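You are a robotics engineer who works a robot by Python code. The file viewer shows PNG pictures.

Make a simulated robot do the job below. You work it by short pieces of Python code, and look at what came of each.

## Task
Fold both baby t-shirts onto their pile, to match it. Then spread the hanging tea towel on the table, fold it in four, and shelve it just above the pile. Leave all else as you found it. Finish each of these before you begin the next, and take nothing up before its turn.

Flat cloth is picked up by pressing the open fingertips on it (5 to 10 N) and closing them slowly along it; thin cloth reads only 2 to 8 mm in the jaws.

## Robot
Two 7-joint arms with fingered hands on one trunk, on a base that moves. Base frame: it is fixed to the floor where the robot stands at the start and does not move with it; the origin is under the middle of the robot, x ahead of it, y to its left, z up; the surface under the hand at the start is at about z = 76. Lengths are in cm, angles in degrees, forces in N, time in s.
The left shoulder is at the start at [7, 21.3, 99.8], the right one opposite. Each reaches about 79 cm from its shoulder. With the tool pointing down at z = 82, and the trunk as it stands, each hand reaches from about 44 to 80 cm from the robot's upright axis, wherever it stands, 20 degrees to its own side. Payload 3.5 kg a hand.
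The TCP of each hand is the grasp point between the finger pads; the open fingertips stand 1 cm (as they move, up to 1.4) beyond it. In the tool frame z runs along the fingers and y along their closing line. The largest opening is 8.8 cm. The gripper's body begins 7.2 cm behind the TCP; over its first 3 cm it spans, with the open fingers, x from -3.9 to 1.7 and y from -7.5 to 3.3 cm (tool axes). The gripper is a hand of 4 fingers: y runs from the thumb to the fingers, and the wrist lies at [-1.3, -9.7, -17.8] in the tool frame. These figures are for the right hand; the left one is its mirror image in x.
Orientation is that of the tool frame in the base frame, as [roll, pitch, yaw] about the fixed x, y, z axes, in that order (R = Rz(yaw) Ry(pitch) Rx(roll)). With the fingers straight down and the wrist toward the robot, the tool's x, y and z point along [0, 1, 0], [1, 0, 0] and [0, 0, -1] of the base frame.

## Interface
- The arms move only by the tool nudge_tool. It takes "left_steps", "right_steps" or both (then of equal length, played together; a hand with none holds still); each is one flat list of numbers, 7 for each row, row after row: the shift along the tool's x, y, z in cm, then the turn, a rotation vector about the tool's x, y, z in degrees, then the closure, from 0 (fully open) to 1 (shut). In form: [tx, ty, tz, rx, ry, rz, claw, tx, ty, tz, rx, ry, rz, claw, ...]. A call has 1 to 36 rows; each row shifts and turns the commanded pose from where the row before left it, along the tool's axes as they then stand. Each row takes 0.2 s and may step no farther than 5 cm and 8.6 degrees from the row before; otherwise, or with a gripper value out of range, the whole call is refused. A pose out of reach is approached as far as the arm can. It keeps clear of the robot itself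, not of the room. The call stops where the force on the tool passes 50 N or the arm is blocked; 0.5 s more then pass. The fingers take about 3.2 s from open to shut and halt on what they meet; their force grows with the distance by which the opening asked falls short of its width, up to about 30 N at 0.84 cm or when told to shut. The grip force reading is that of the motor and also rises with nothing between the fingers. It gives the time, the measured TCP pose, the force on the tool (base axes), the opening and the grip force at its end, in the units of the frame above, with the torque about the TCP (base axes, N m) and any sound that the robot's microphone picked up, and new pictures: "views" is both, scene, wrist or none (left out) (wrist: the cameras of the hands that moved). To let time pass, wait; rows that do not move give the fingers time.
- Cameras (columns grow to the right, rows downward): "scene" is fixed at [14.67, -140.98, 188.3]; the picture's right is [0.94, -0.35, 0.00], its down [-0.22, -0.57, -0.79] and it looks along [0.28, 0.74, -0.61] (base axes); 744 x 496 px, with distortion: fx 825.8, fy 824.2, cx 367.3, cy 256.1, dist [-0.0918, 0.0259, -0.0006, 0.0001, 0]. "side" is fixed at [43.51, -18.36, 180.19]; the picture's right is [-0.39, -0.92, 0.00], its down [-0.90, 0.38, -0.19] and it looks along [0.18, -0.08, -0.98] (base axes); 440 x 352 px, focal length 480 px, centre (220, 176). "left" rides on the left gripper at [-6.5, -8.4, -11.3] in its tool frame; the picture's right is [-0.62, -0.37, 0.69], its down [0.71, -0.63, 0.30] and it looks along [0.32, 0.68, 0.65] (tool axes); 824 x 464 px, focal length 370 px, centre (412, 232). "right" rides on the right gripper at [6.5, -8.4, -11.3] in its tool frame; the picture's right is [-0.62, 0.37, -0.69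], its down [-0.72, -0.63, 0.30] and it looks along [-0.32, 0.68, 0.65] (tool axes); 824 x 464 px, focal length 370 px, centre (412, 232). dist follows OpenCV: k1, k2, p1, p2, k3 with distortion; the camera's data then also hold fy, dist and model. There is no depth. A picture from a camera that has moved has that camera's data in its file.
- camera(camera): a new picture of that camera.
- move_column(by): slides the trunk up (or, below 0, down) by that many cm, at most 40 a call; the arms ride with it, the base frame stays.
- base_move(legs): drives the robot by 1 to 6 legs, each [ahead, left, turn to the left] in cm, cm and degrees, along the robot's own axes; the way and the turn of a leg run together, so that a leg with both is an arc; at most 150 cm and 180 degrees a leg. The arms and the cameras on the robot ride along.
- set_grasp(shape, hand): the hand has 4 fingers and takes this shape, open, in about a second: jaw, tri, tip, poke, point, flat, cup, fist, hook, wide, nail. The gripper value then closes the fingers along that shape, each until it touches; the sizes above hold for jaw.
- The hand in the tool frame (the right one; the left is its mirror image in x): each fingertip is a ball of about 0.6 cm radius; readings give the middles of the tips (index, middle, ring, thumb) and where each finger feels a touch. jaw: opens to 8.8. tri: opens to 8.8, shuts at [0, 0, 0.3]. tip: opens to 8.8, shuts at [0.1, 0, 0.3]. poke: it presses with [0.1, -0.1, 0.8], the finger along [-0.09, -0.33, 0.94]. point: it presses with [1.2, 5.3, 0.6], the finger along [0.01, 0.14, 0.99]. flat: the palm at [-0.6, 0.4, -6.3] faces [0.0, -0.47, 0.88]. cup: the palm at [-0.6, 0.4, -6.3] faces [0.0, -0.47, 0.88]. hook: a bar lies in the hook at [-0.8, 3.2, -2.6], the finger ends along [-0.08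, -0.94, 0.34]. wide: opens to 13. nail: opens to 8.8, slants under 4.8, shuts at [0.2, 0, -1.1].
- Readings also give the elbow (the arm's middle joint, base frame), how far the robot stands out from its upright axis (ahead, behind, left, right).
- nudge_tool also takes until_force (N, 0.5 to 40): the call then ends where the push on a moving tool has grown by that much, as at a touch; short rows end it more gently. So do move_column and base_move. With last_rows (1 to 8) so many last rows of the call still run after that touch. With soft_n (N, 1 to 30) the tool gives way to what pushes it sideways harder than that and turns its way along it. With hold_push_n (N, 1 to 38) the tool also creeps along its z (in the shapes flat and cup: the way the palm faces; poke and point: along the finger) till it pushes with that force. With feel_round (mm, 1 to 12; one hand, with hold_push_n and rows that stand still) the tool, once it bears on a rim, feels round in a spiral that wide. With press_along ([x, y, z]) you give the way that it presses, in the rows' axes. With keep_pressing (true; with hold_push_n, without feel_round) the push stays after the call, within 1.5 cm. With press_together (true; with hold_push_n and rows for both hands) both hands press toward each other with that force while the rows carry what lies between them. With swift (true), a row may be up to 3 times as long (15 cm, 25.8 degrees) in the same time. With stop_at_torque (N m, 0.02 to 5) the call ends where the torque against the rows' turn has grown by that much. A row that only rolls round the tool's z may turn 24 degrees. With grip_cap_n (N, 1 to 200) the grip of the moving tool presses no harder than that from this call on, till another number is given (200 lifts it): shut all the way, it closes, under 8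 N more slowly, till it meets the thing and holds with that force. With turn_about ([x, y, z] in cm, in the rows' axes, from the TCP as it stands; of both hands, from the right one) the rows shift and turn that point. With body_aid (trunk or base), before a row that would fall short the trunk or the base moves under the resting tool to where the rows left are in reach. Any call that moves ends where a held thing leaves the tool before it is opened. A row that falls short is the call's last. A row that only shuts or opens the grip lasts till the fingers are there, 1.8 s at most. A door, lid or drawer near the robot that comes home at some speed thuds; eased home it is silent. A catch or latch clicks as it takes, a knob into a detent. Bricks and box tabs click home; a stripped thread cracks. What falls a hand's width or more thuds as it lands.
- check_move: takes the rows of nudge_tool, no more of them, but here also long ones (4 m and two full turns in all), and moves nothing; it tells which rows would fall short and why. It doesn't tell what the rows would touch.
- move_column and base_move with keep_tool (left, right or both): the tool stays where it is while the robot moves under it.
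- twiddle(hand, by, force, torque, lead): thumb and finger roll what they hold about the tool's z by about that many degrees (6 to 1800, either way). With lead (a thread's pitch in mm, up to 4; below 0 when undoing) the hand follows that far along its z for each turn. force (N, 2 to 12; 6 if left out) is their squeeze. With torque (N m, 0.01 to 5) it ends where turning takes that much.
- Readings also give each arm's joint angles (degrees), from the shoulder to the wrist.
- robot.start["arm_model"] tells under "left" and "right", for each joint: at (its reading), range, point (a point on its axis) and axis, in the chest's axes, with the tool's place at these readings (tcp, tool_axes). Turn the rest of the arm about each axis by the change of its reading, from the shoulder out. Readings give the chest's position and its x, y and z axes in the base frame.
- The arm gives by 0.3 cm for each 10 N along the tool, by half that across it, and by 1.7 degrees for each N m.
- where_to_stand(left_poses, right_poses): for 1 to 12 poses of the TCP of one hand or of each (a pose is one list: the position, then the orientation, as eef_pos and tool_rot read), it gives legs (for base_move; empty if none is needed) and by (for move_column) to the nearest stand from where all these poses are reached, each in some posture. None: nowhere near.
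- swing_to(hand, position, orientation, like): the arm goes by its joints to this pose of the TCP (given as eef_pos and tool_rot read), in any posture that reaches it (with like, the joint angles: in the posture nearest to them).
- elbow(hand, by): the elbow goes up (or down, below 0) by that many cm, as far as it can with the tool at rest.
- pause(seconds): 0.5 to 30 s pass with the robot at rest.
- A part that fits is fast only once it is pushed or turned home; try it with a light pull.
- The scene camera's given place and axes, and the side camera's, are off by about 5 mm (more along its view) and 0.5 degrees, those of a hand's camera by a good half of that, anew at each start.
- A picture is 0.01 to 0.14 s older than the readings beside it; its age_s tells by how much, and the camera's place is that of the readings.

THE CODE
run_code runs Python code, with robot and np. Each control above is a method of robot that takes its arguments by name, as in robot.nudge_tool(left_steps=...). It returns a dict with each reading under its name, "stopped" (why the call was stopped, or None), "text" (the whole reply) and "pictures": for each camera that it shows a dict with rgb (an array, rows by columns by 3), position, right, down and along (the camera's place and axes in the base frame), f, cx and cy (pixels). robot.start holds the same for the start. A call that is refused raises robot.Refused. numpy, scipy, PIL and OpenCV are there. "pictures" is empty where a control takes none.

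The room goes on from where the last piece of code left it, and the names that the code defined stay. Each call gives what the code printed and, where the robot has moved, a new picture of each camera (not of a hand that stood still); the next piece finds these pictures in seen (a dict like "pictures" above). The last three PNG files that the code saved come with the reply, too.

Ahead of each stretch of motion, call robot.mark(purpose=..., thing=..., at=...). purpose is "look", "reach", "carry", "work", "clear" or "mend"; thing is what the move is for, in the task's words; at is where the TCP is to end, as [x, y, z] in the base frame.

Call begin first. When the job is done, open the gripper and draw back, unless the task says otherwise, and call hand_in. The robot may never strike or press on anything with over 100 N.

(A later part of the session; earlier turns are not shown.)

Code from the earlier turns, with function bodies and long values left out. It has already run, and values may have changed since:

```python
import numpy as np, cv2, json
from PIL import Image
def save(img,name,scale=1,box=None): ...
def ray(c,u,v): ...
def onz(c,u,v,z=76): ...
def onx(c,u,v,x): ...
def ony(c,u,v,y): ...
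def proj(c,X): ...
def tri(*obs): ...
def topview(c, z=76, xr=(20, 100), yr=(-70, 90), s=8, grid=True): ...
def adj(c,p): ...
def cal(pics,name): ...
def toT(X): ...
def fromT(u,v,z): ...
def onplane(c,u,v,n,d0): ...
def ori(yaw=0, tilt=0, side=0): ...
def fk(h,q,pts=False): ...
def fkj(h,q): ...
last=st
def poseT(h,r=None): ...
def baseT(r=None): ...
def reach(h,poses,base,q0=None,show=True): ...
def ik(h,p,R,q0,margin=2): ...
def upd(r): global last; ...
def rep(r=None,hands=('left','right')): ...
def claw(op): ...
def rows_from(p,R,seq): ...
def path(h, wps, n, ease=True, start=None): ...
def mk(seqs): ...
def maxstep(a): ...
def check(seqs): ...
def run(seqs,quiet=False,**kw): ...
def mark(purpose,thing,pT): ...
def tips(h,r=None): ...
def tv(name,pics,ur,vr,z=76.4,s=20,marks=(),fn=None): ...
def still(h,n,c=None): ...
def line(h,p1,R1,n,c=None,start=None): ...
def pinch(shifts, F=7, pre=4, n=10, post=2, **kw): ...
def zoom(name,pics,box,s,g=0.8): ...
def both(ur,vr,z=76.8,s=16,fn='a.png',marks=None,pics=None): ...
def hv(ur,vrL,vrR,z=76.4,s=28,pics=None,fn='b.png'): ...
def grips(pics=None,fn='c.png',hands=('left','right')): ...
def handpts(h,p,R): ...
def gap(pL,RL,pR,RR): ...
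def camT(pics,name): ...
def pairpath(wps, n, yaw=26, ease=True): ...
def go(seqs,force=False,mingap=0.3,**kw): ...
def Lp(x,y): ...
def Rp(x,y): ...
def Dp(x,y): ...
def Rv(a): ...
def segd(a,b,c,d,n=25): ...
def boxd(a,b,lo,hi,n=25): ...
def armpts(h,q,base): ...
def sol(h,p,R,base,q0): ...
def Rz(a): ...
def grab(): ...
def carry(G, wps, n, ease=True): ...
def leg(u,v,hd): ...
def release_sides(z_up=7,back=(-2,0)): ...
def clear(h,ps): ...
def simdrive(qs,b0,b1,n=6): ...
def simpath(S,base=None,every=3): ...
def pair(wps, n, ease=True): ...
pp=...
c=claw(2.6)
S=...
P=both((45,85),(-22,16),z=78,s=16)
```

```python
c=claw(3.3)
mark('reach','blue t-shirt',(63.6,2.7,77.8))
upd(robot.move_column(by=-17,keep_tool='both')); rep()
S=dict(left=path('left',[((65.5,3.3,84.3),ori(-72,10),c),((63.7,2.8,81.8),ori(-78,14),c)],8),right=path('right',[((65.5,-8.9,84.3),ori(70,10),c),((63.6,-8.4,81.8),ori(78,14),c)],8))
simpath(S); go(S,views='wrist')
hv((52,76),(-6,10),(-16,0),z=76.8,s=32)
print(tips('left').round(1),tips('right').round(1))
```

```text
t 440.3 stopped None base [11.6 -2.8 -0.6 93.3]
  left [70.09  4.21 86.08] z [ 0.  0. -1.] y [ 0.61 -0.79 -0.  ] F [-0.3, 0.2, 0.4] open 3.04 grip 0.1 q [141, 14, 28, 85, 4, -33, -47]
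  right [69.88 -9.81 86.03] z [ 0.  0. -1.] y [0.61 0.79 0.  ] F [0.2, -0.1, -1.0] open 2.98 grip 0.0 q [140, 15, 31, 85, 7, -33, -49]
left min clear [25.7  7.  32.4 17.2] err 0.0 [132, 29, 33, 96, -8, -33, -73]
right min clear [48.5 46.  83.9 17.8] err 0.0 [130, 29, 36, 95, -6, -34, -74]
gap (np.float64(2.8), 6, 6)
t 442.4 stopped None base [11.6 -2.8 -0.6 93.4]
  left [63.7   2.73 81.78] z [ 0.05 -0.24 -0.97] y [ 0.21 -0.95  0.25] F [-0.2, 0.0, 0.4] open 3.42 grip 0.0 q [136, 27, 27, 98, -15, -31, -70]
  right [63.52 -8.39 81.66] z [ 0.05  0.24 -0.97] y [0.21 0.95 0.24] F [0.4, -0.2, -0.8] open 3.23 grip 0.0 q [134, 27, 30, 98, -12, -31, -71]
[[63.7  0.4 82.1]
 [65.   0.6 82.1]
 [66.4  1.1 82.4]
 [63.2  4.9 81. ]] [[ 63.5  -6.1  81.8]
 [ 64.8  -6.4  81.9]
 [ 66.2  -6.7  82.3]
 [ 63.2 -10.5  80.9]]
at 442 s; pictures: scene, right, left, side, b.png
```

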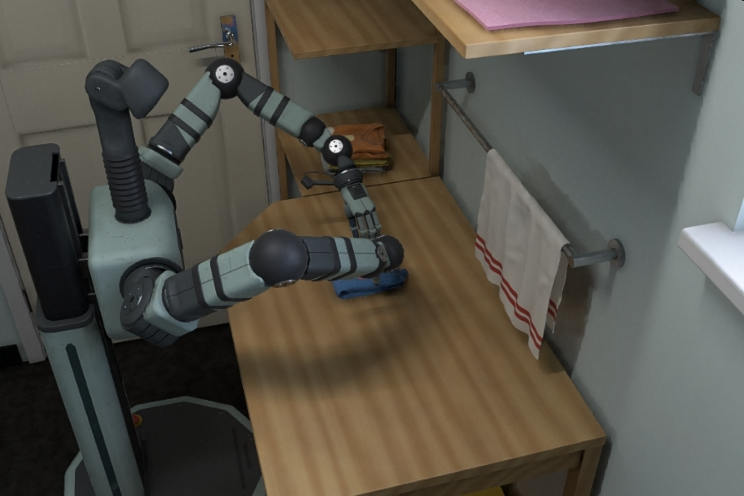

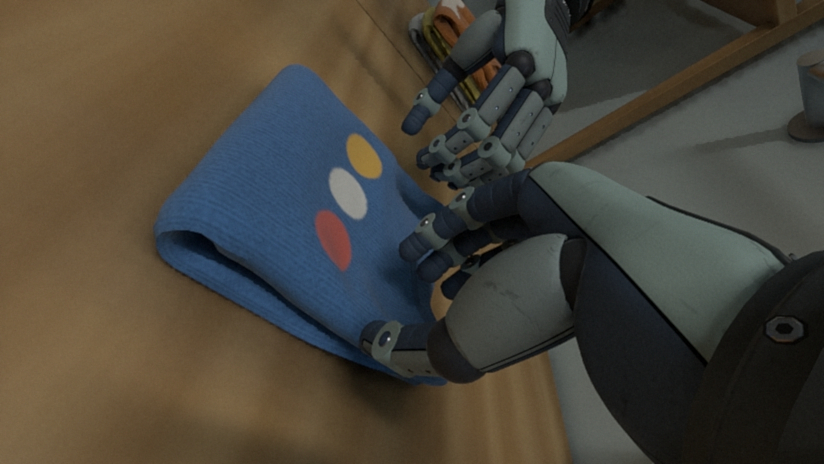

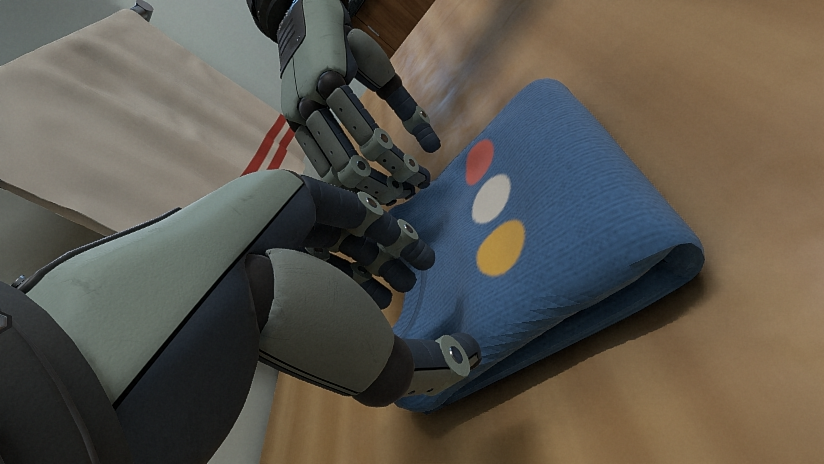

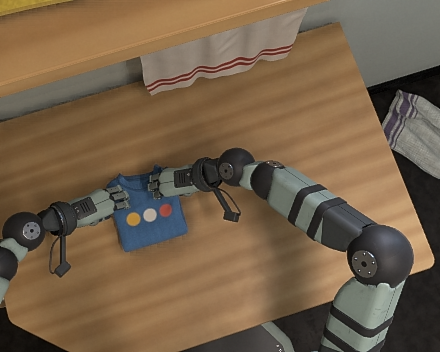

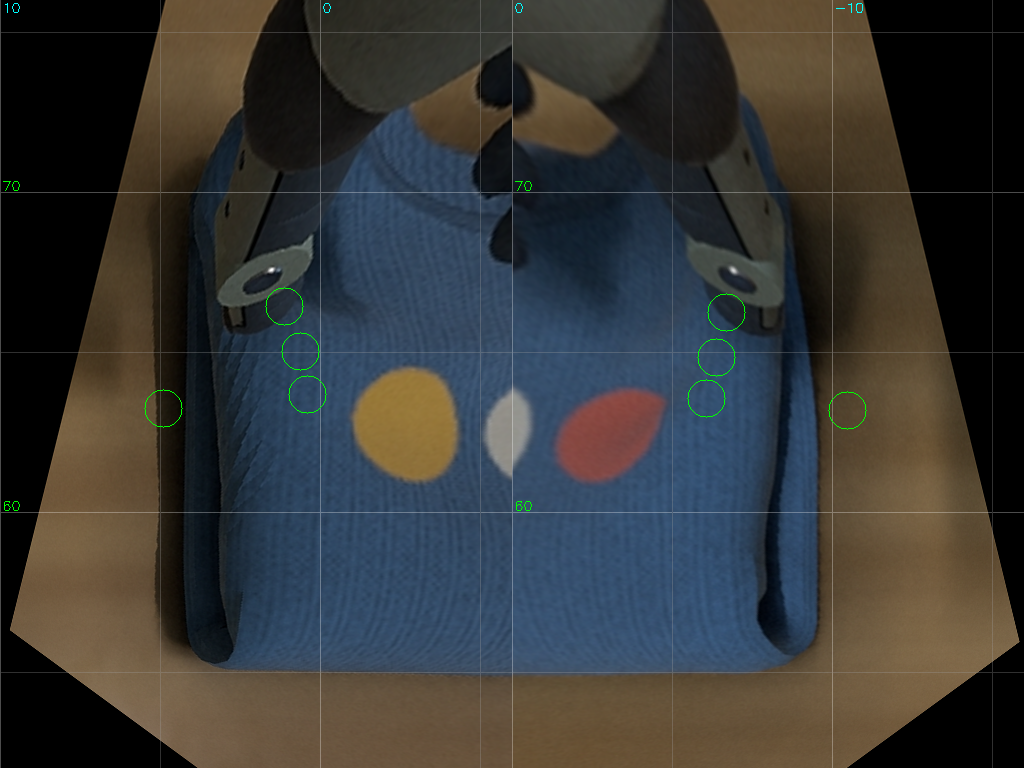

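```python
go(dict(left=line('left',(63.7,3.0,77.0),ori(-78,14),5),right=line('right',(63.55,-8.5,77.0),ori(78,14),5)),until_force=3)
pinch({'left':0.8,'right':0.8},F=6,pre=4,n=8,post=2,grip_cap_n=16)
pL,_=poseT('left'); pR,_=poseT('right'); G0=grab()
mark('carry','blue t-shirt',(74.5,49.5,84.5))
go(dict(left=path('left',[((pL[0],pL[1]+0.1,83.2),ori(-78,18),1)],7),right=path('right',[((pR[0],pR[1]-0.1,83.2+(pR[2]-pL[2])*0.6),ori(78,18),1)],7)),views='wrist')
Image.fromarray(np.vstack([last['pictures']['left']['rgb'],last['pictures']['right']['rgb']])).point(lambda v:255*(v/255)**0.7).save('c.png')
```

```text
gap (np.float64(2.8), 6, 6)
t 444.7 stopped stopped in row 5 (right hand): the force on the tool changed by as much as was asked; the commanded pose now lies on the row's line, as far along as the tool got base [11.6 -2.8 -0.6 93.3]
  left [63.61  2.99 78.17] z [ 0.05 -0.23 -0.97] y [ 0.2  -0.95  0.24] F [-0.4, -0.1, 0.3] open 3.43 grip 0.1 q [132, 26, 25, 99, -16, -28, -73]
  right [63.57 -8.42 78.27] z [ 0.05  0.24 -0.97] y [0.2  0.95 0.24] F [0.1, 0.0, 0.5] open 3.28 grip 0.1 q [130, 27, 28, 98, -14, -29, -74]
t 449.6 stopped None base [11.6 -2.8 -0.6 93.4]
  left [63.9   1.9  77.54] z [ 0.06 -0.24 -0.97] y [ 0.2  -0.95  0.24] F [0.2, 0.7, 6.6] open 0.94 grip 15.7 q [130, 25, 26, 98, -17, -27, -73]
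  right [63.82 -7.44 78.12] z [ 0.06  0.24 -0.97] y [0.2  0.95 0.25] F [-0.3, -0.4, 5.3] open 0.89 grip 15.8 q [129, 26, 29, 97, -14, -28, -74]
gap (np.float64(1.1), 6, 6)
t 451.4 stopped None base [11.6 -2.8 -0.6 93.3]
  left [63.92  2.01 82.89] z [ 0.06 -0.3  -0.95] y [ 0.2  -0.93  0.3 ] F [0.2, -0.1, 0.1] open 0.89 grip 15.4 q [135, 28, 28, 98, -18, -31, -69]
  right [63.81 -7.58 83.14] z [ 0.06  0.29 -0.95] y [0.2  0.93 0.3 ] F [0.4, 0.6, -0.8] open 0.88 grip 15.9 q [134, 28, 31, 97, -14, -32, -70]
at 452 s; pictures: scene, right, left, side, c.png
```

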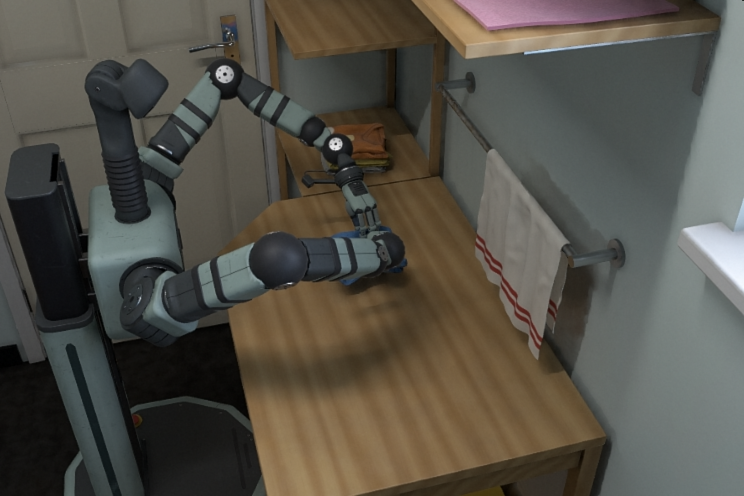

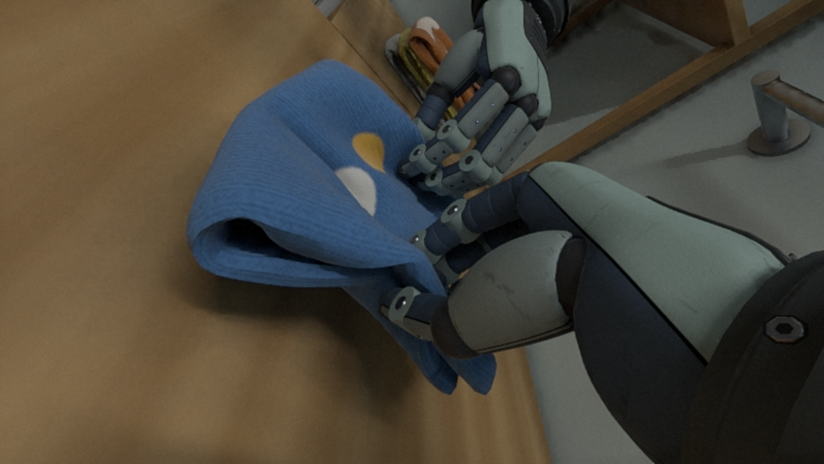

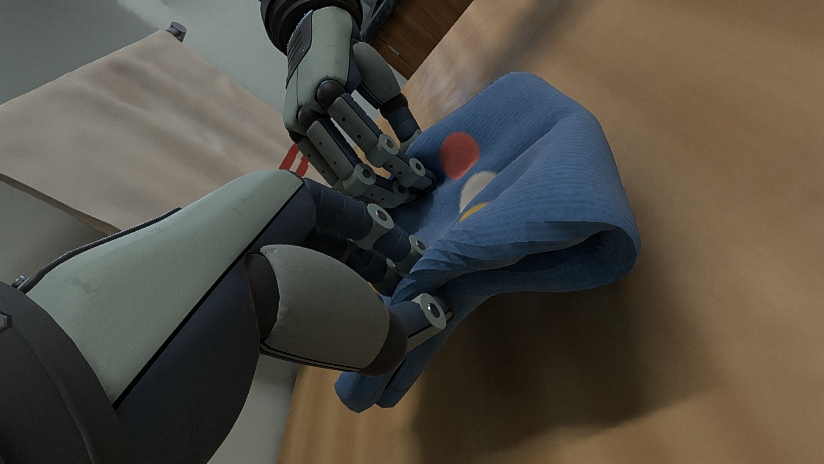

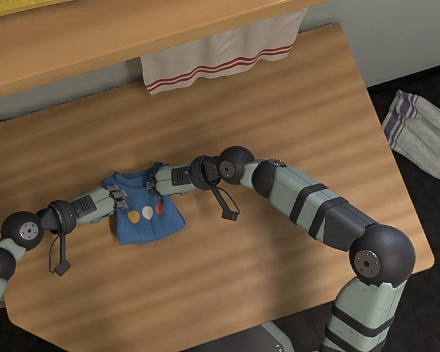

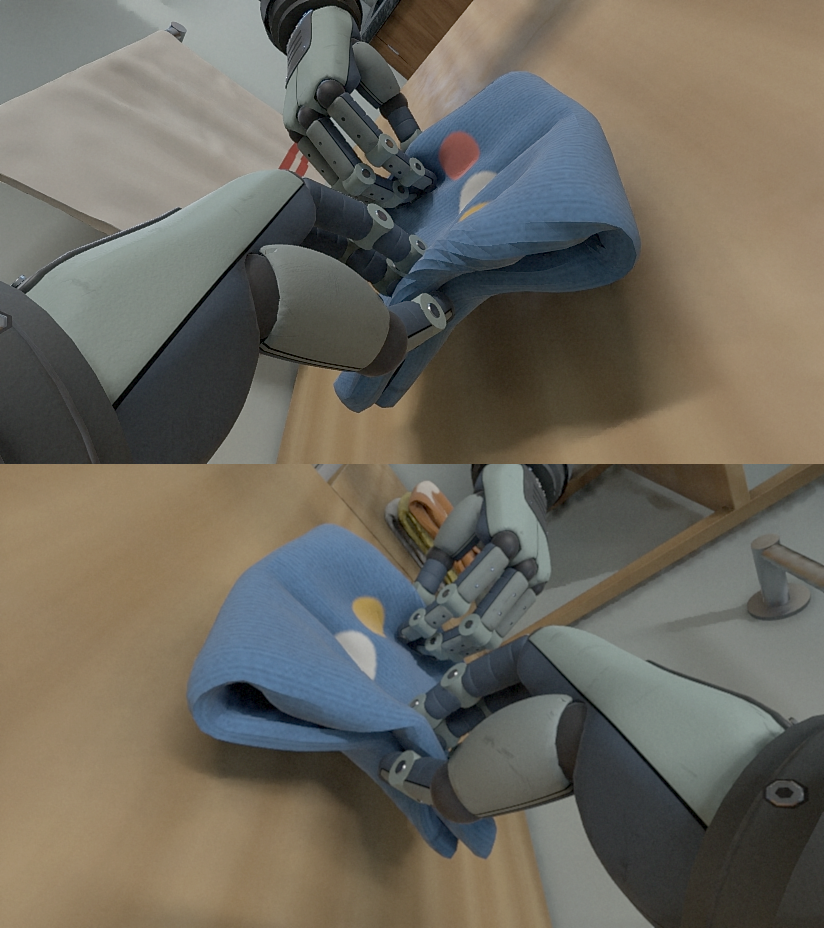

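```python
G=grab(); print(G['c'])
S=carry(G,[((65,1,87),-2,5),((70.3,17.0,89.5),-10.2,22)],16)
qs=simpath(S,every=2); b=baseT(); simdrive(qs,b,(16,19,3.3,b[3]),4)
go(S)
qs={h:last[h+'_joint angles'] for h in ('left','right')}; b=baseT(); simdrive(qs,b,(16,19,3.3,b[3]),4)
```

```text
[63.86085553 -2.78620808 83.015     ]
left min clear [13.   3.8 29.  14.4] err 0.0 [114, 34, 46, 39, -12, -90, -80]
right min clear [31.6 27.2 66.  15.6] err 0.0 [121, 1, 60, 63, 13, -29, -59]
[12. -3. -1. 93.] [[13.0, 5.1, 30.3, 15.2], [31.6, 27.2, 66.0, 15.6]]
[13.  4.  1. 93.] [[14.0, 5.1, 22.3, 21.4], [24.4, 19.6, 58.5, 14.3]]
[15. 12.  2. 93.] [[13.1, 5.1, 14.3, 28.7], [18.4, 12.8, 51.4, 13.1]]
[16. 19.  3. 93.] [[5.1, 5.1, 6.4, 36.5], [14.6, 7.5, 44.7, 12.8]]
gap (np.float64(1.8), 6, 6)
t 456.4 stopped None base [11.6 -2.8 -0.6 93.3]
  left [71.14 21.72 89.27] z [ 0.01 -0.3  -0.95] y [ 0.03 -0.95  0.3 ] F [-0.5, 0.0, 0.1] open 0.89 grip 16.4 q [118, 37, 43, 47, -11, -86, -82]
  right [69.33 12.24 89.72] z [ 0.11  0.28 -0.95] y [0.36 0.88 0.3 ] F [0.3, 0.1, -0.9] open 0.88 grip 16.1 q [128, -2, 46, 68, -5, -28, -44]
[12. -3. -1. 93.] [[14.1, 4.8, 29.0, 15.8], [32.5, 27.4, 66.0, 16.4]]
[13.  4.  1. 93.] [[14.9, 4.8, 21.1, 21.7], [25.4, 19.7, 58.5, 15.2]]
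[15. 12.  2. 93.] [[12.6, 4.8, 13.2, 28.8], [19.5, 12.8, 51.2, 13.9]]
[16. 19.  3. 93.] [[4.5, 4.8, 5.3, 36.5], [15.7, 7.5, 44.4, 13.6]]
at 456 s; pictures: scene, right, left, side
```

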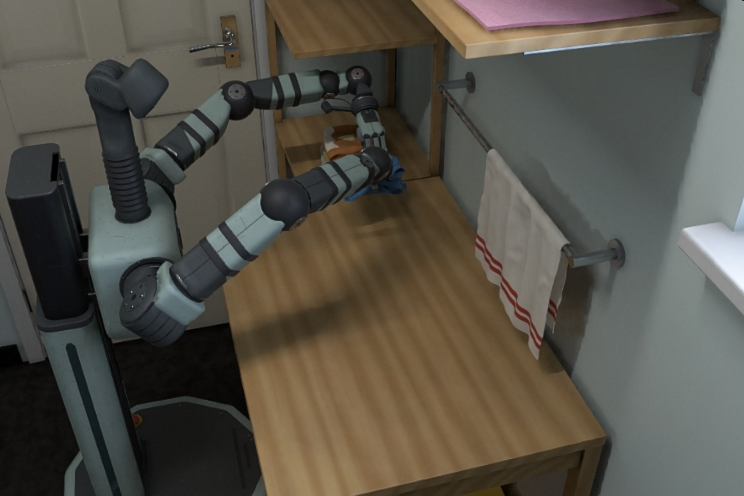

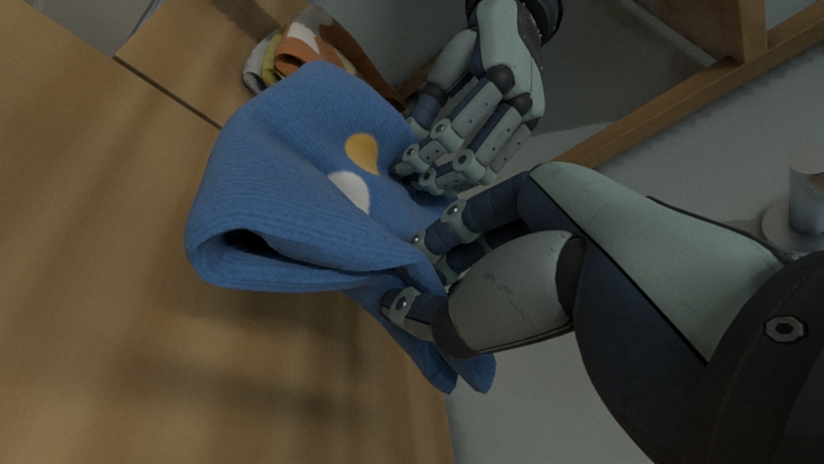

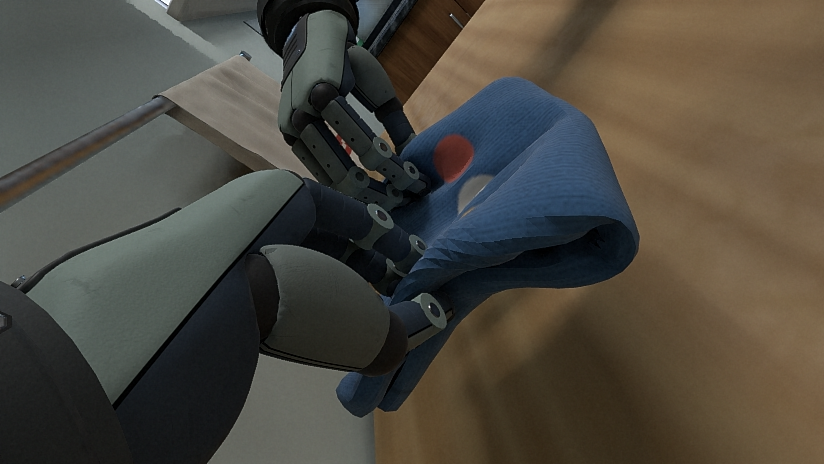

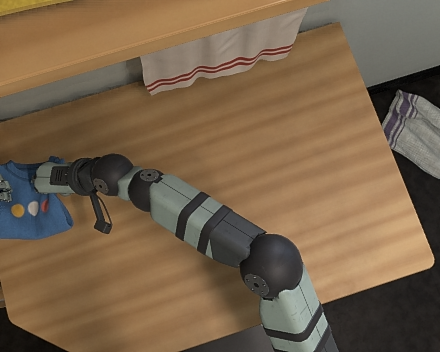

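```python
cL=camT(seen,'left'); cR=camT(seen,'right'); cD=camT(seen,'side'); cS=camT(seen,'scene')
print('near right low',tri((cR,212,288),(cS,346,201),(cD,72,226)))
print('far right low',tri((cR,447,393),(cS,392,194)))
print('orange top near right',tri((cR,283,50),(cS,331,156)))
zoom('scene',seen,(300,100,420,210),9,0.7).save('a.png')
```

```text
near right low (array([62.6, 10.7, 86.8]), [0.45, 0.26, 0.21])
far right low (array([72.7,  8.9, 88.3]), [0.44, 0.44])
orange top near right (array([63.7, 32.3, 85.6]), [0.28, 0.28])
at 456 s; pictures: a.png
```

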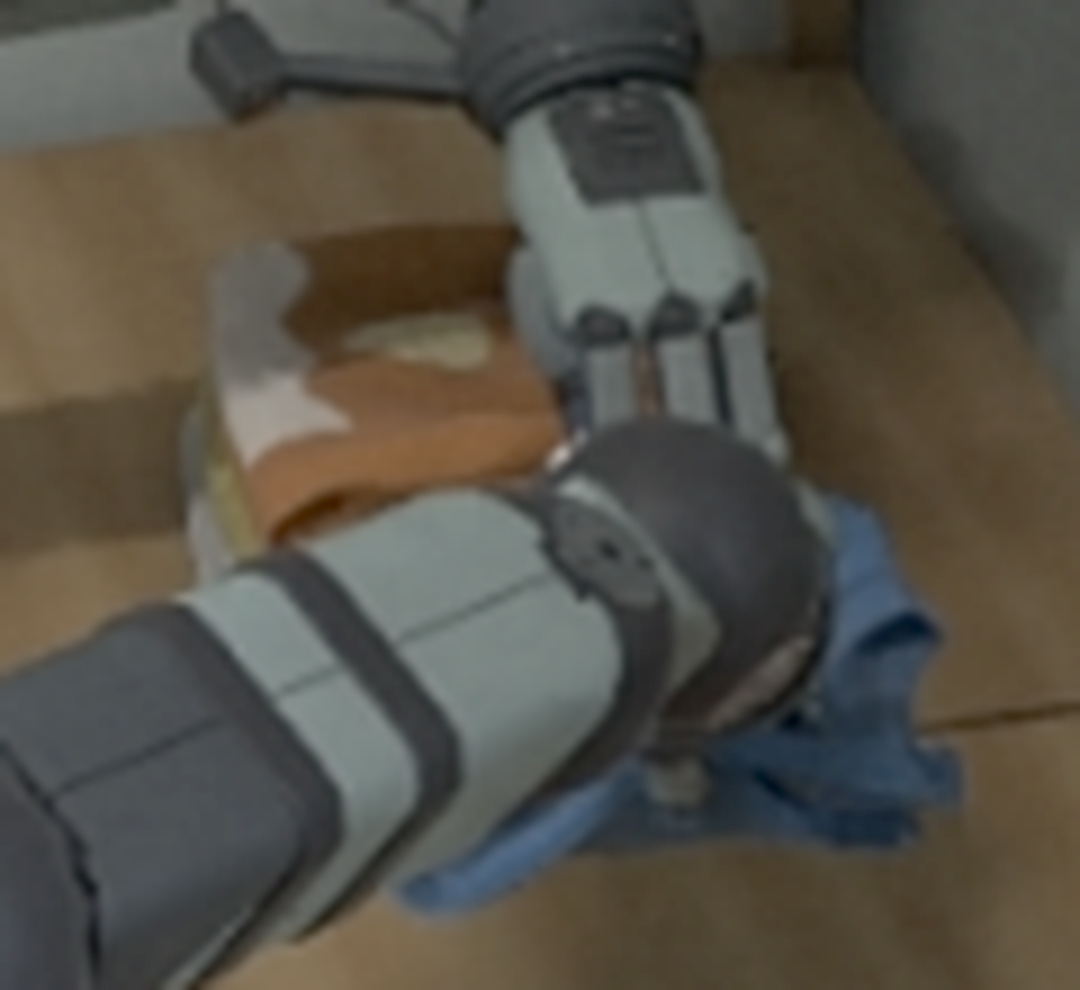

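```python
upd(robot.move_column(by=1.5))
upd(robot.base_move(legs=[leg(16.0,19.0,3.3)])); rep()
pl=robot.camera(camera='left')['pictures']; pr=robot.camera(camera='right')['pictures']
Image.fromarray(np.hstack([tv('left',pl,(58,88),(36,58),82,22,list(tips('left'))),tv('right',pr,(58,88),(32,54),82,22,list(tips('right')))])).point(lambda v:255*(v/255)**0.6).save('a.png')
for h in ('left','right'):
    ps=np.array(armpts(h,last[h+'_joint angles'],baseT())); print(h,ps[3:].round(0).tolist(),clear(h,ps))
```

```text
t 459.8 stopped None base [16.1 19.3  3.7 94.9]
  left [73.53 47.99 90.76] z [ 0.03 -0.3  -0.95] y [ 0.1  -0.95  0.3 ] F [-0.4, -0.5, 0.1] open 0.89 grip 16.0 q [118, 37, 42, 47, -13, -86, -80]
  right [72.54 38.38 91.15] z [ 0.08  0.29 -0.95] y [0.3  0.91 0.3 ] F [0.3, 0.2, -0.6] open 0.88 grip 15.4 q [127, -1, 47, 68, -3, -28, -46]
left [[43.0, 59.0, 105.0], [65.0, 63.0, 104.0], [72.0, 63.0, 105.0], [73.0, 58.0, 102.0]] [ 3.8  3.3  4.8 37. ]
right [[49.0, 3.0, 111.0], [64.0, 19.0, 107.0], [68.0, 24.0, 106.0], [70.0, 28.0, 102.0]] [15.5  5.9 43.9 13.5]
at 460 s; pictures: scene, right, left, side, a.png
```

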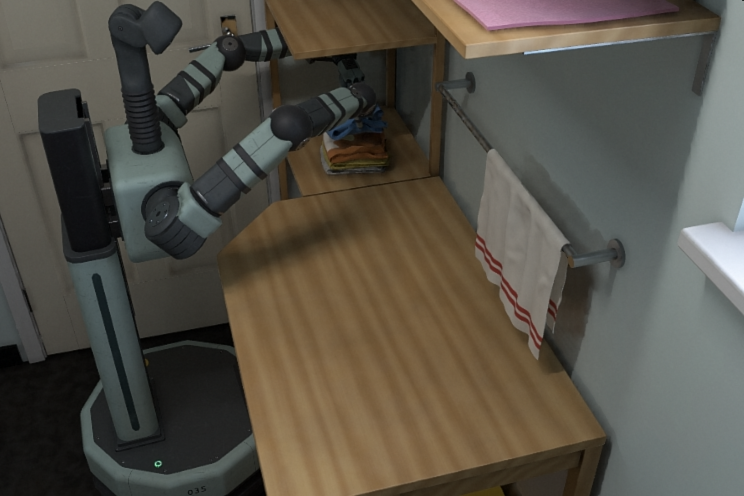

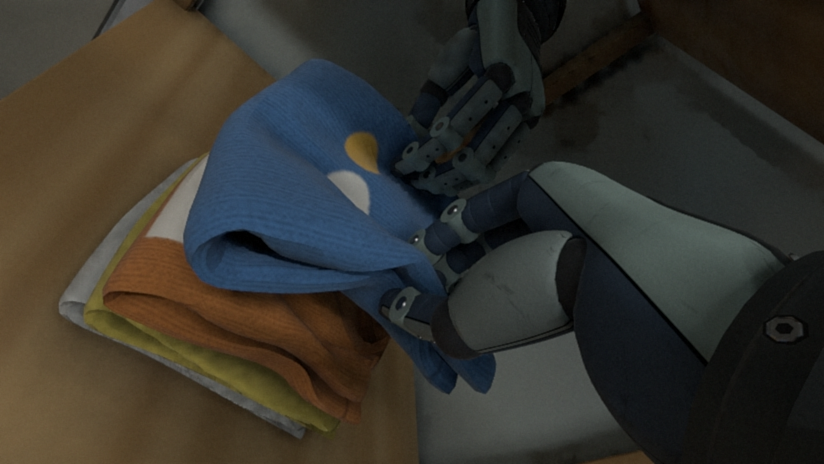

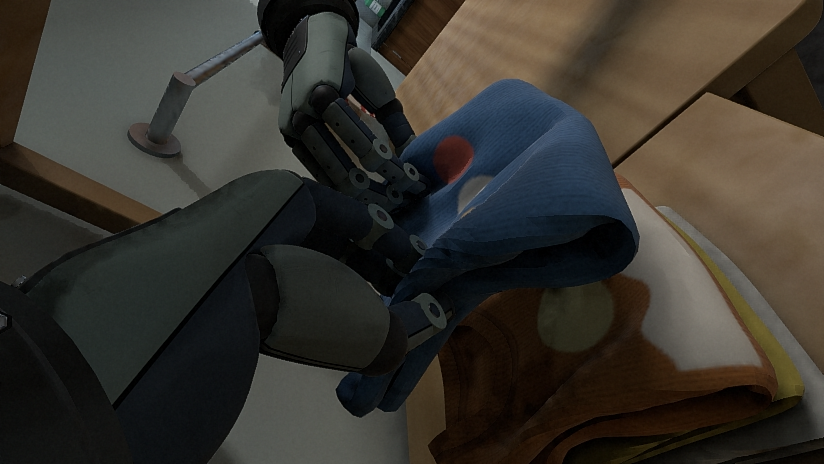

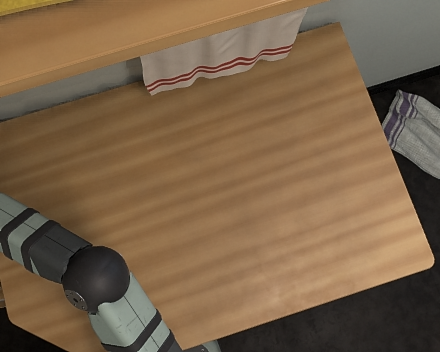

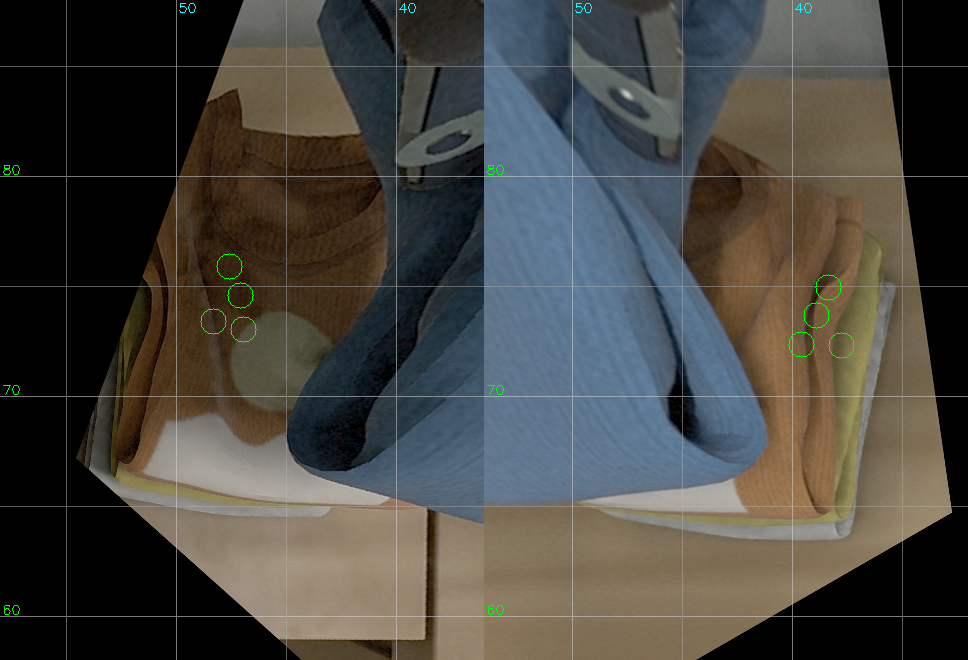

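```python
G=grab(); print(G['c'])
yl=np.degrees(np.arctan2(G['left'][1][1,1],G['left'][1][0,1])); dturn=(-78-7)-yl; print(yl,dturn)
S=carry(G,[((73.7,44.5,88.5),dturn,4),((73.75,44.55,86.0),dturn,7),((73.75,44.55,83.0),dturn,11)],11,ease=False)
simpath(S); go(S,views='wrist',until_force=2.5)
for h in ('left','right'):
    ps=np.array(armpts(h,last[h+'_joint angles'],baseT())); print(h,ps[3:].round(0).tolist(),clear(h,ps))
Image.fromarray(np.vstack([last['pictures']['left']['rgb'],last['pictures']['right']['rgb']])).point(lambda v:255*(v/255)**0.6).save('c.png')
```

```text
[73.03759663 43.18097503 90.955     ]
-83.70311376391957 -1.2968862360804252
left min clear [ 4.2  5.5  6.2 38. ] err 0.0 [104, 34, 47, 36, -9, -88, -92]
right min clear [14.1  6.8 43.5 13. ] err 0.0 [113, -1, 57, 64, 9, -21, -61]
gap (np.float64(1.9), 6, 6)
t 461.0 stopped stopped in row 2 (left hand): the arm was blocked (arm near the robot's body); the commanded pose is now the measured one base [16.1 19.3  3.7 95. ]
  left [73.78 48.29 90.38] z [ 0.03 -0.3  -0.95] y [ 0.1  -0.95  0.3 ] F [-0.2, -0.1, 0.3] open 0.89 grip 16.0 q [116, 37, 43, 45, -13, -87, -80]
  right [72.7  38.65 90.83] z [ 0.08  0.29 -0.95] y [0.3  0.91 0.3 ] F [0.3, 0.2, -0.8] open 0.88 grip 16.1 q [127, -2, 47, 67, -3, -28, -46]
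left [[44.0, 59.0, 104.0], [65.0, 63.0, 104.0], [73.0, 63.0, 105.0], [73.0, 59.0, 102.0]] [ 3.7  3.7  4.9 37.4]
right [[49.0, 3.0, 111.0], [64.0, 19.0, 107.0], [69.0, 24.0, 105.0], [70.0, 29.0, 102.0]] [15.3  5.9 43.7 13.5]
at 461 s; pictures: scene, right, left, side, c.png
```

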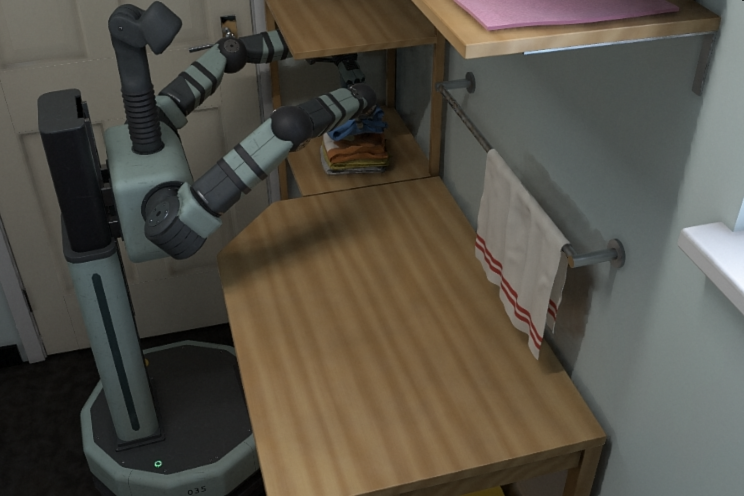

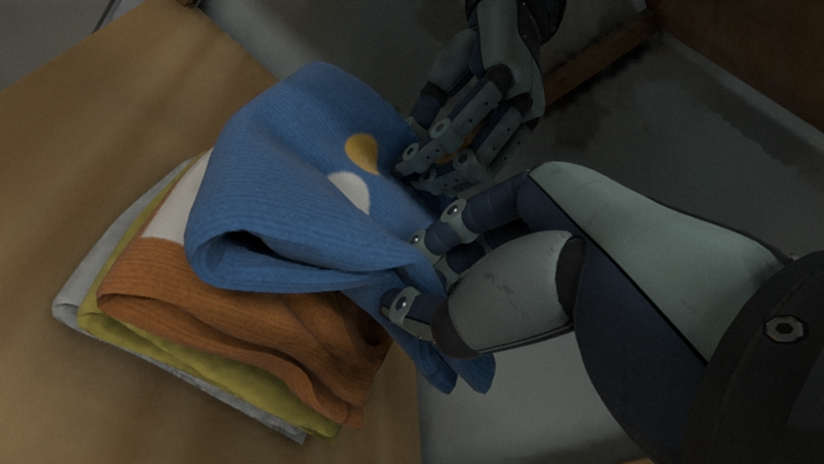

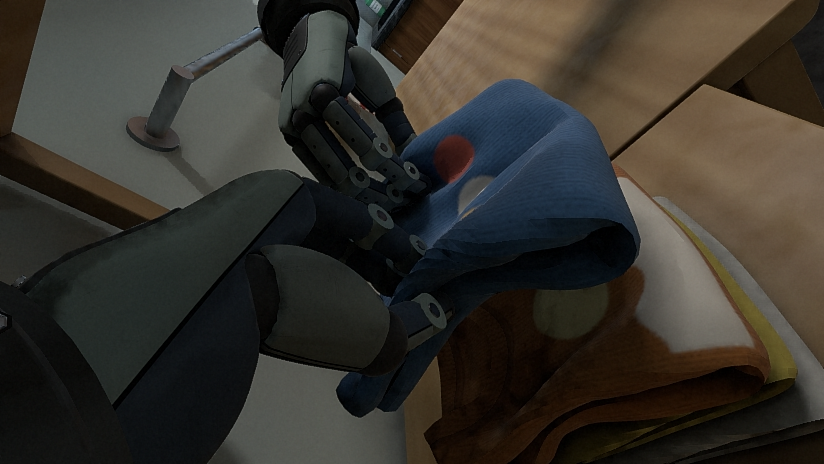

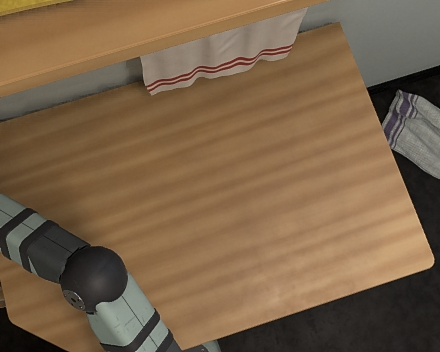

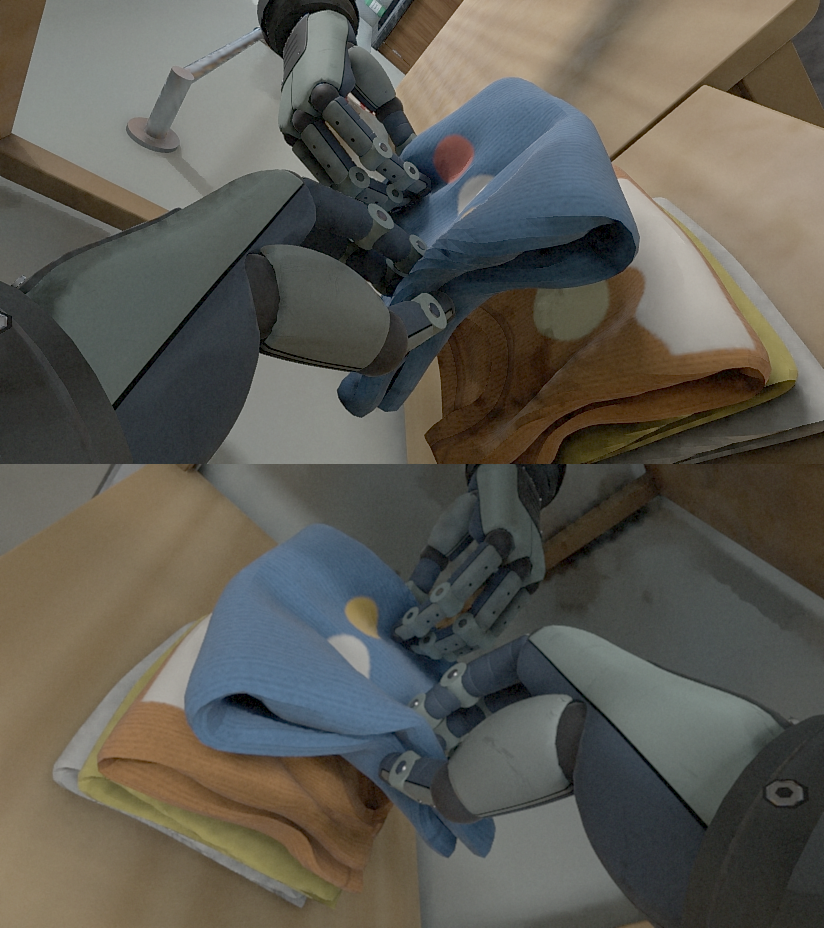

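```python
G=grab(); print(G['c'])
yl=np.degrees(np.arctan2(G['left'][1][1,1],G['left'][1][0,1])); dturn=(-78-7)-yl; print(yl,dturn)
S=carry(G,[((73.4,43.8,90.2),dturn*0.3,1.2,0.35),((73.7,44.5,88.5),dturn,4,0.35),((73.75,44.55,86.5),dturn,6.5,0.35)],6,ease=False)
go(S)
if last['stopped'] is None:
    G=grab(); go(carry(G,[((73.75,44.55,83.0),0,1)],5,ease=False),views='wrist',until_force=2.5)
for h in ('left','right'):
    ps=np.array(armpts(h,last[h+'_joint angles'],baseT())); print(h,ps[3:].round(0).tolist(),clear(h,ps))
pl=robot.camera(camera='left')['pictures']; pr=robot.camera(camera='right')['pictures']
Image.fromarray(np.vstack([pl['left']['rgb'],pr['right']['rgb']])).point(lambda v:255*(v/255)**0.6).save('c.png')
```

```text
[73.23684625 43.47049979 90.605     ]
-83.70311376391957 -1.2968862360804252
gap (np.float64(2.6), 6, 6)
t 463.7 stopped None base [16.1 19.3  3.7 94.9]
  left [74.49 49.73 86.2 ] z [ 0.02 -0.3  -0.95] y [ 0.09 -0.95  0.3 ] F [-0.5, -0.5, 0.1] open 0.88 grip 15.8 q [110, 35, 45, 38, -6, -90, -91]
  right [73.06 39.42 86.69] z [ 0.09  0.28 -0.95] y [0.31 0.9  0.3 ] F [0.2, 0.7, -0.7] open 0.86 grip 16.0 q [123, -4, 45, 67, -4, -23, -46]
gap (np.float64(2.6), 6, 6)
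t 466.1 stopped stopped in row 5 (left hand): the force on the tool changed by as much as was asked; the commanded pose now lies on the row's line, as far along as the tool got base [16.1 19.3  3.7 94.9]
  left [74.41 49.71 83.  ] z [ 0.02 -0.3  -0.95] y [ 0.08 -0.95  0.3 ] F [-0.6, -0.4, 2.8] open 0.88 grip 16.0 q [107, 36, 45, 40, -8, -87, -92]
  right [72.98 39.49 83.52] z [ 0.09  0.29 -0.95] y [0.31 0.9  0.3 ] F [0.3, 0.6, 1.6] open 0.86 grip 16.1 q [120, -4, 44, 68, -6, -20, -48]
left [[45.0, 58.0, 100.0], [66.0, 64.0, 98.0], [74.0, 65.0, 97.0], [74.0, 60.0, 94.0]] [ 3.3  8.9  5.1 40.1]
right [[51.0, 4.0, 107.0], [65.0, 20.0, 101.0], [69.0, 25.0, 98.0], [70.0, 30.0, 95.0]] [15.1 11.7 43.3 15.8]
at 466 s; pictures: scene, right, left, side, c.png
```

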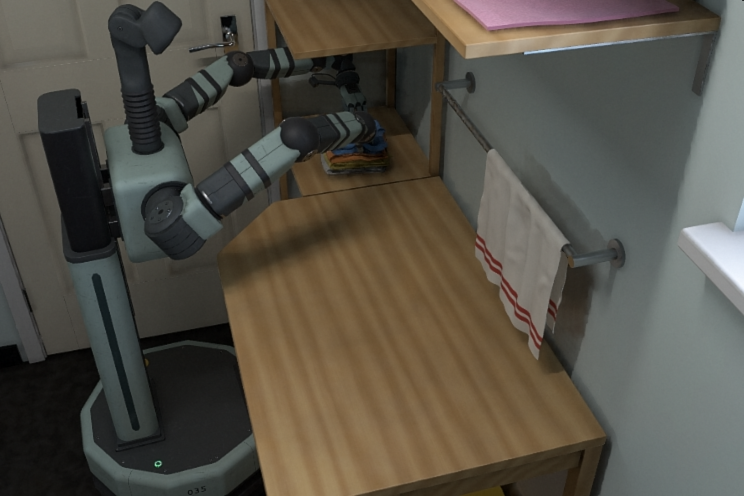

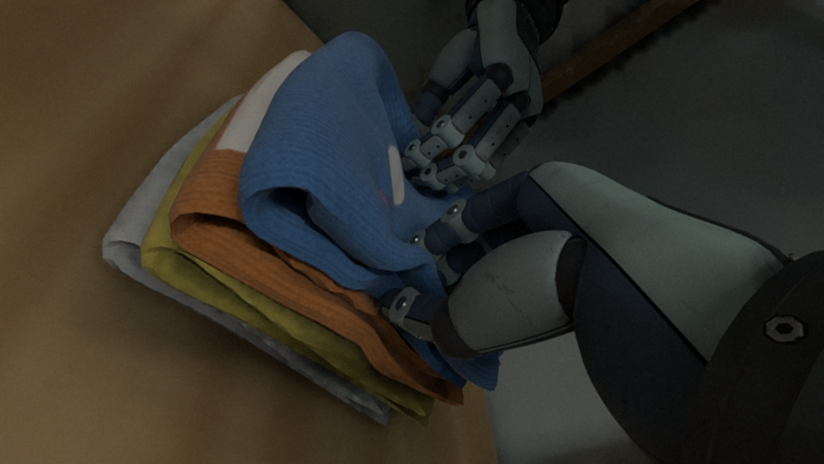

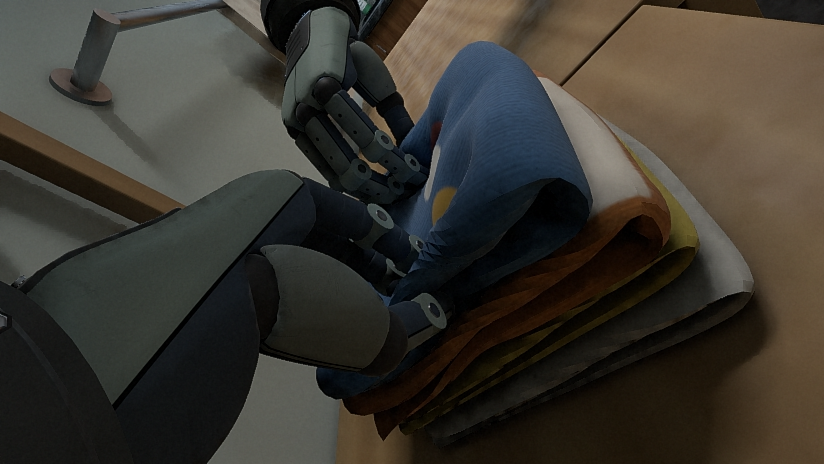

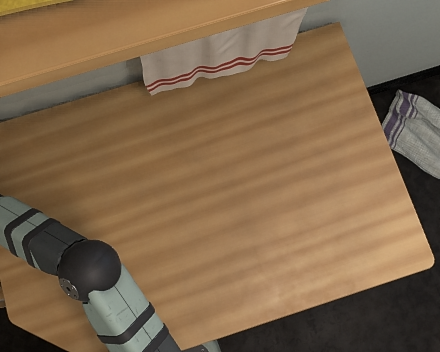

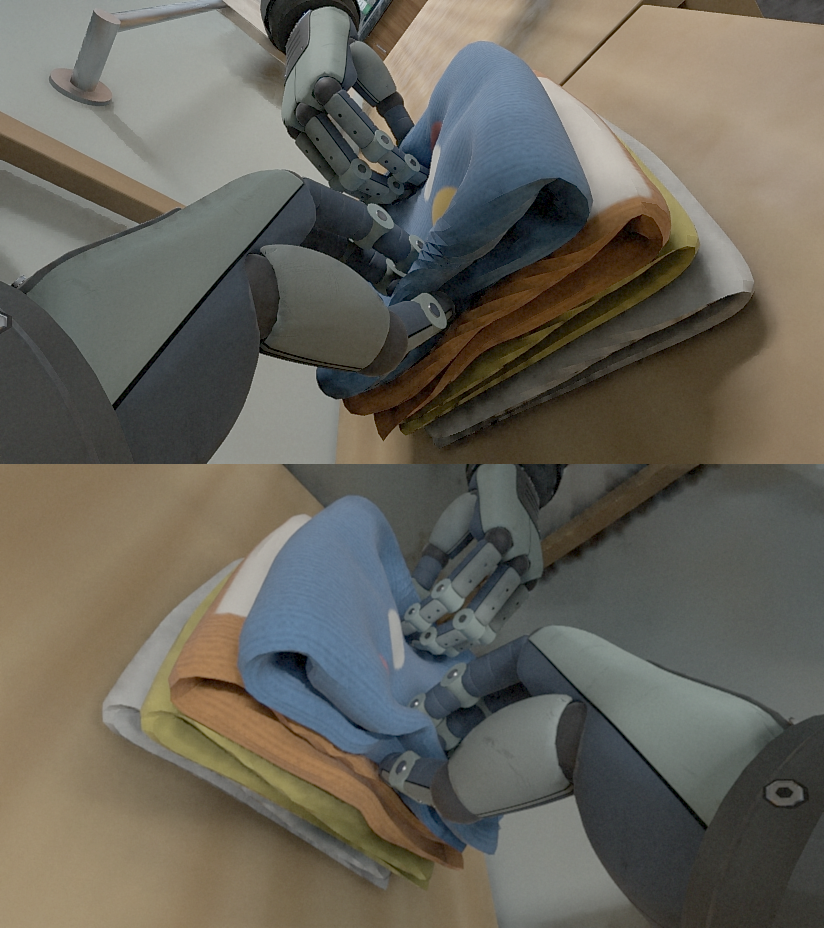

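```python
cl=camT(pl,'left'); cr=camT(pr,'right'); print(cl['position'],cr['position'])
for nm,c,px,z in [('blue near L',cl,(590,205),84.2),('or near L',cl,(670,228),81.3),('yel near L',cl,(698,246),79.2),('blue far L',cl,(322,390),83),('or far L',cl,(385,440),80.8),
   ('blue near R',cr,(241,205),84.2),('or near R',cr,(170,225),81.3),('yel near R',cr,(143,258),79.2),('blue far R',cr,(497,388),83),('blue hem R',cr,(462,387),82.3),('or far R',cr,(462,404),80.8)]:
    print(nm,onz(c,*px,z).round(1))
print(tri((cl,480,42),(cr,262,125)),tri((cl,545,150),(cr,355,33)))
```

```text
[67.04273195 60.48860202 91.465568  ] [63.08789992 30.56098257 91.314505  ]
blue near L [67.4 52.6 84.2]
or near L [66.4 52.3 81.3]
yel near L [66.2 51.8 79.2]
blue far L [83.1 48.9 83. ]
or far L [80.7 52.  80.8]
blue near R [65.5 38.1 84.2]
or near R [64.8 38.9 81.3]
yel near R [64.9 38.9 79.2]
blue far R [80.4 37.6 83. ]
blue hem R [78.3 37.3 82.3]
or far R [80.5 37.5 80.8]
(array([65.3, 39.8, 85.5]), [0.5, 0.5]) (array([67.2, 51.8, 85.9]), [0.02, 0.02])
at 466 s; pictures: none, as the robot has not moved
```

```python
mark('clear','blue t-shirt',(73,50.5,89))
def release_sides(z_up=6,back=(-1.5,0)):
    S={}
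    for h in ('left','right'):
        p,R=poseT(h); y=R[:,1].copy(); y[2]=0; y/=np.linalg.norm(y); yaw=np.degrees(np.arctan2(y[1],y[0]))
        c=claw(3.6)
        S[h]=path(h,[(p-0.4*y+[0,0,0.35],ori(yaw,16),claw(1.6),3),(p-1.4*y+[0,0,0.7],ori(yaw,12),c,7),(p-2.0*y+[0,0,2.4],ori(yaw,11),c,10),(p-1.5*y+[back[0],back[1],z_up],ori(yaw,12),c,14)],14,ease=False)
    return S
S=release_sides(); simpath(S,every=2); go(S,views='wrist')
for h in ('left','right'):
    ps=np.array(armpts(h,last[h+'_joint angles'],baseT())); print(h,ps[3:].round(0).tolist(),clear(h,ps))
Image.fromarray(np.vstack([last['pictures']['left']['rgb'],last['pictures']['right']['rgb']])).point(lambda v:255*(v/255)**0.6).save('c.png')
```

```text
left min clear [ 3.5  3.5  5.6 39.1] err 0.0 [117, 34, 38, 41, -5, -90, -91]
right min clear [14.3  5.7 43.  13.7] err 0.0 [120, 1, 66, 66, 24, -27, -63]
gap (np.float64(2.6), 6, 6)
t 469.3 stopped None base [16.1 19.3  3.7 94.9]
  left [72.71 51.26 88.94] z [ 0.02 -0.2  -0.98] y [ 0.08 -0.98  0.2 ] F [-0.2, -0.2, 0.3] open 3.62 grip 0.1 q [120, 36, 36, 46, -8, -88, -89]
  right [70.94 38.02 89.39] z [ 0.07  0.2  -0.98] y [0.32 0.92 0.21] F [0.6, -0.2, -0.8] open 3.62 grip 0.0 q [130, -4, 45, 71, -1, -27, -43]
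left [[43.0, 59.0, 105.0], [65.0, 64.0, 105.0], [72.0, 65.0, 105.0], [72.0, 60.0, 101.0]] [ 2.8  3.1  4.8 39.4]
right [[48.0, 4.0, 112.0], [62.0, 20.0, 108.0], [67.0, 25.0, 105.0], [68.0, 29.0, 101.0]] [17.   5.6 42.4 15.4]
at 469 s; pictures: scene, right, left, side, c.png
```

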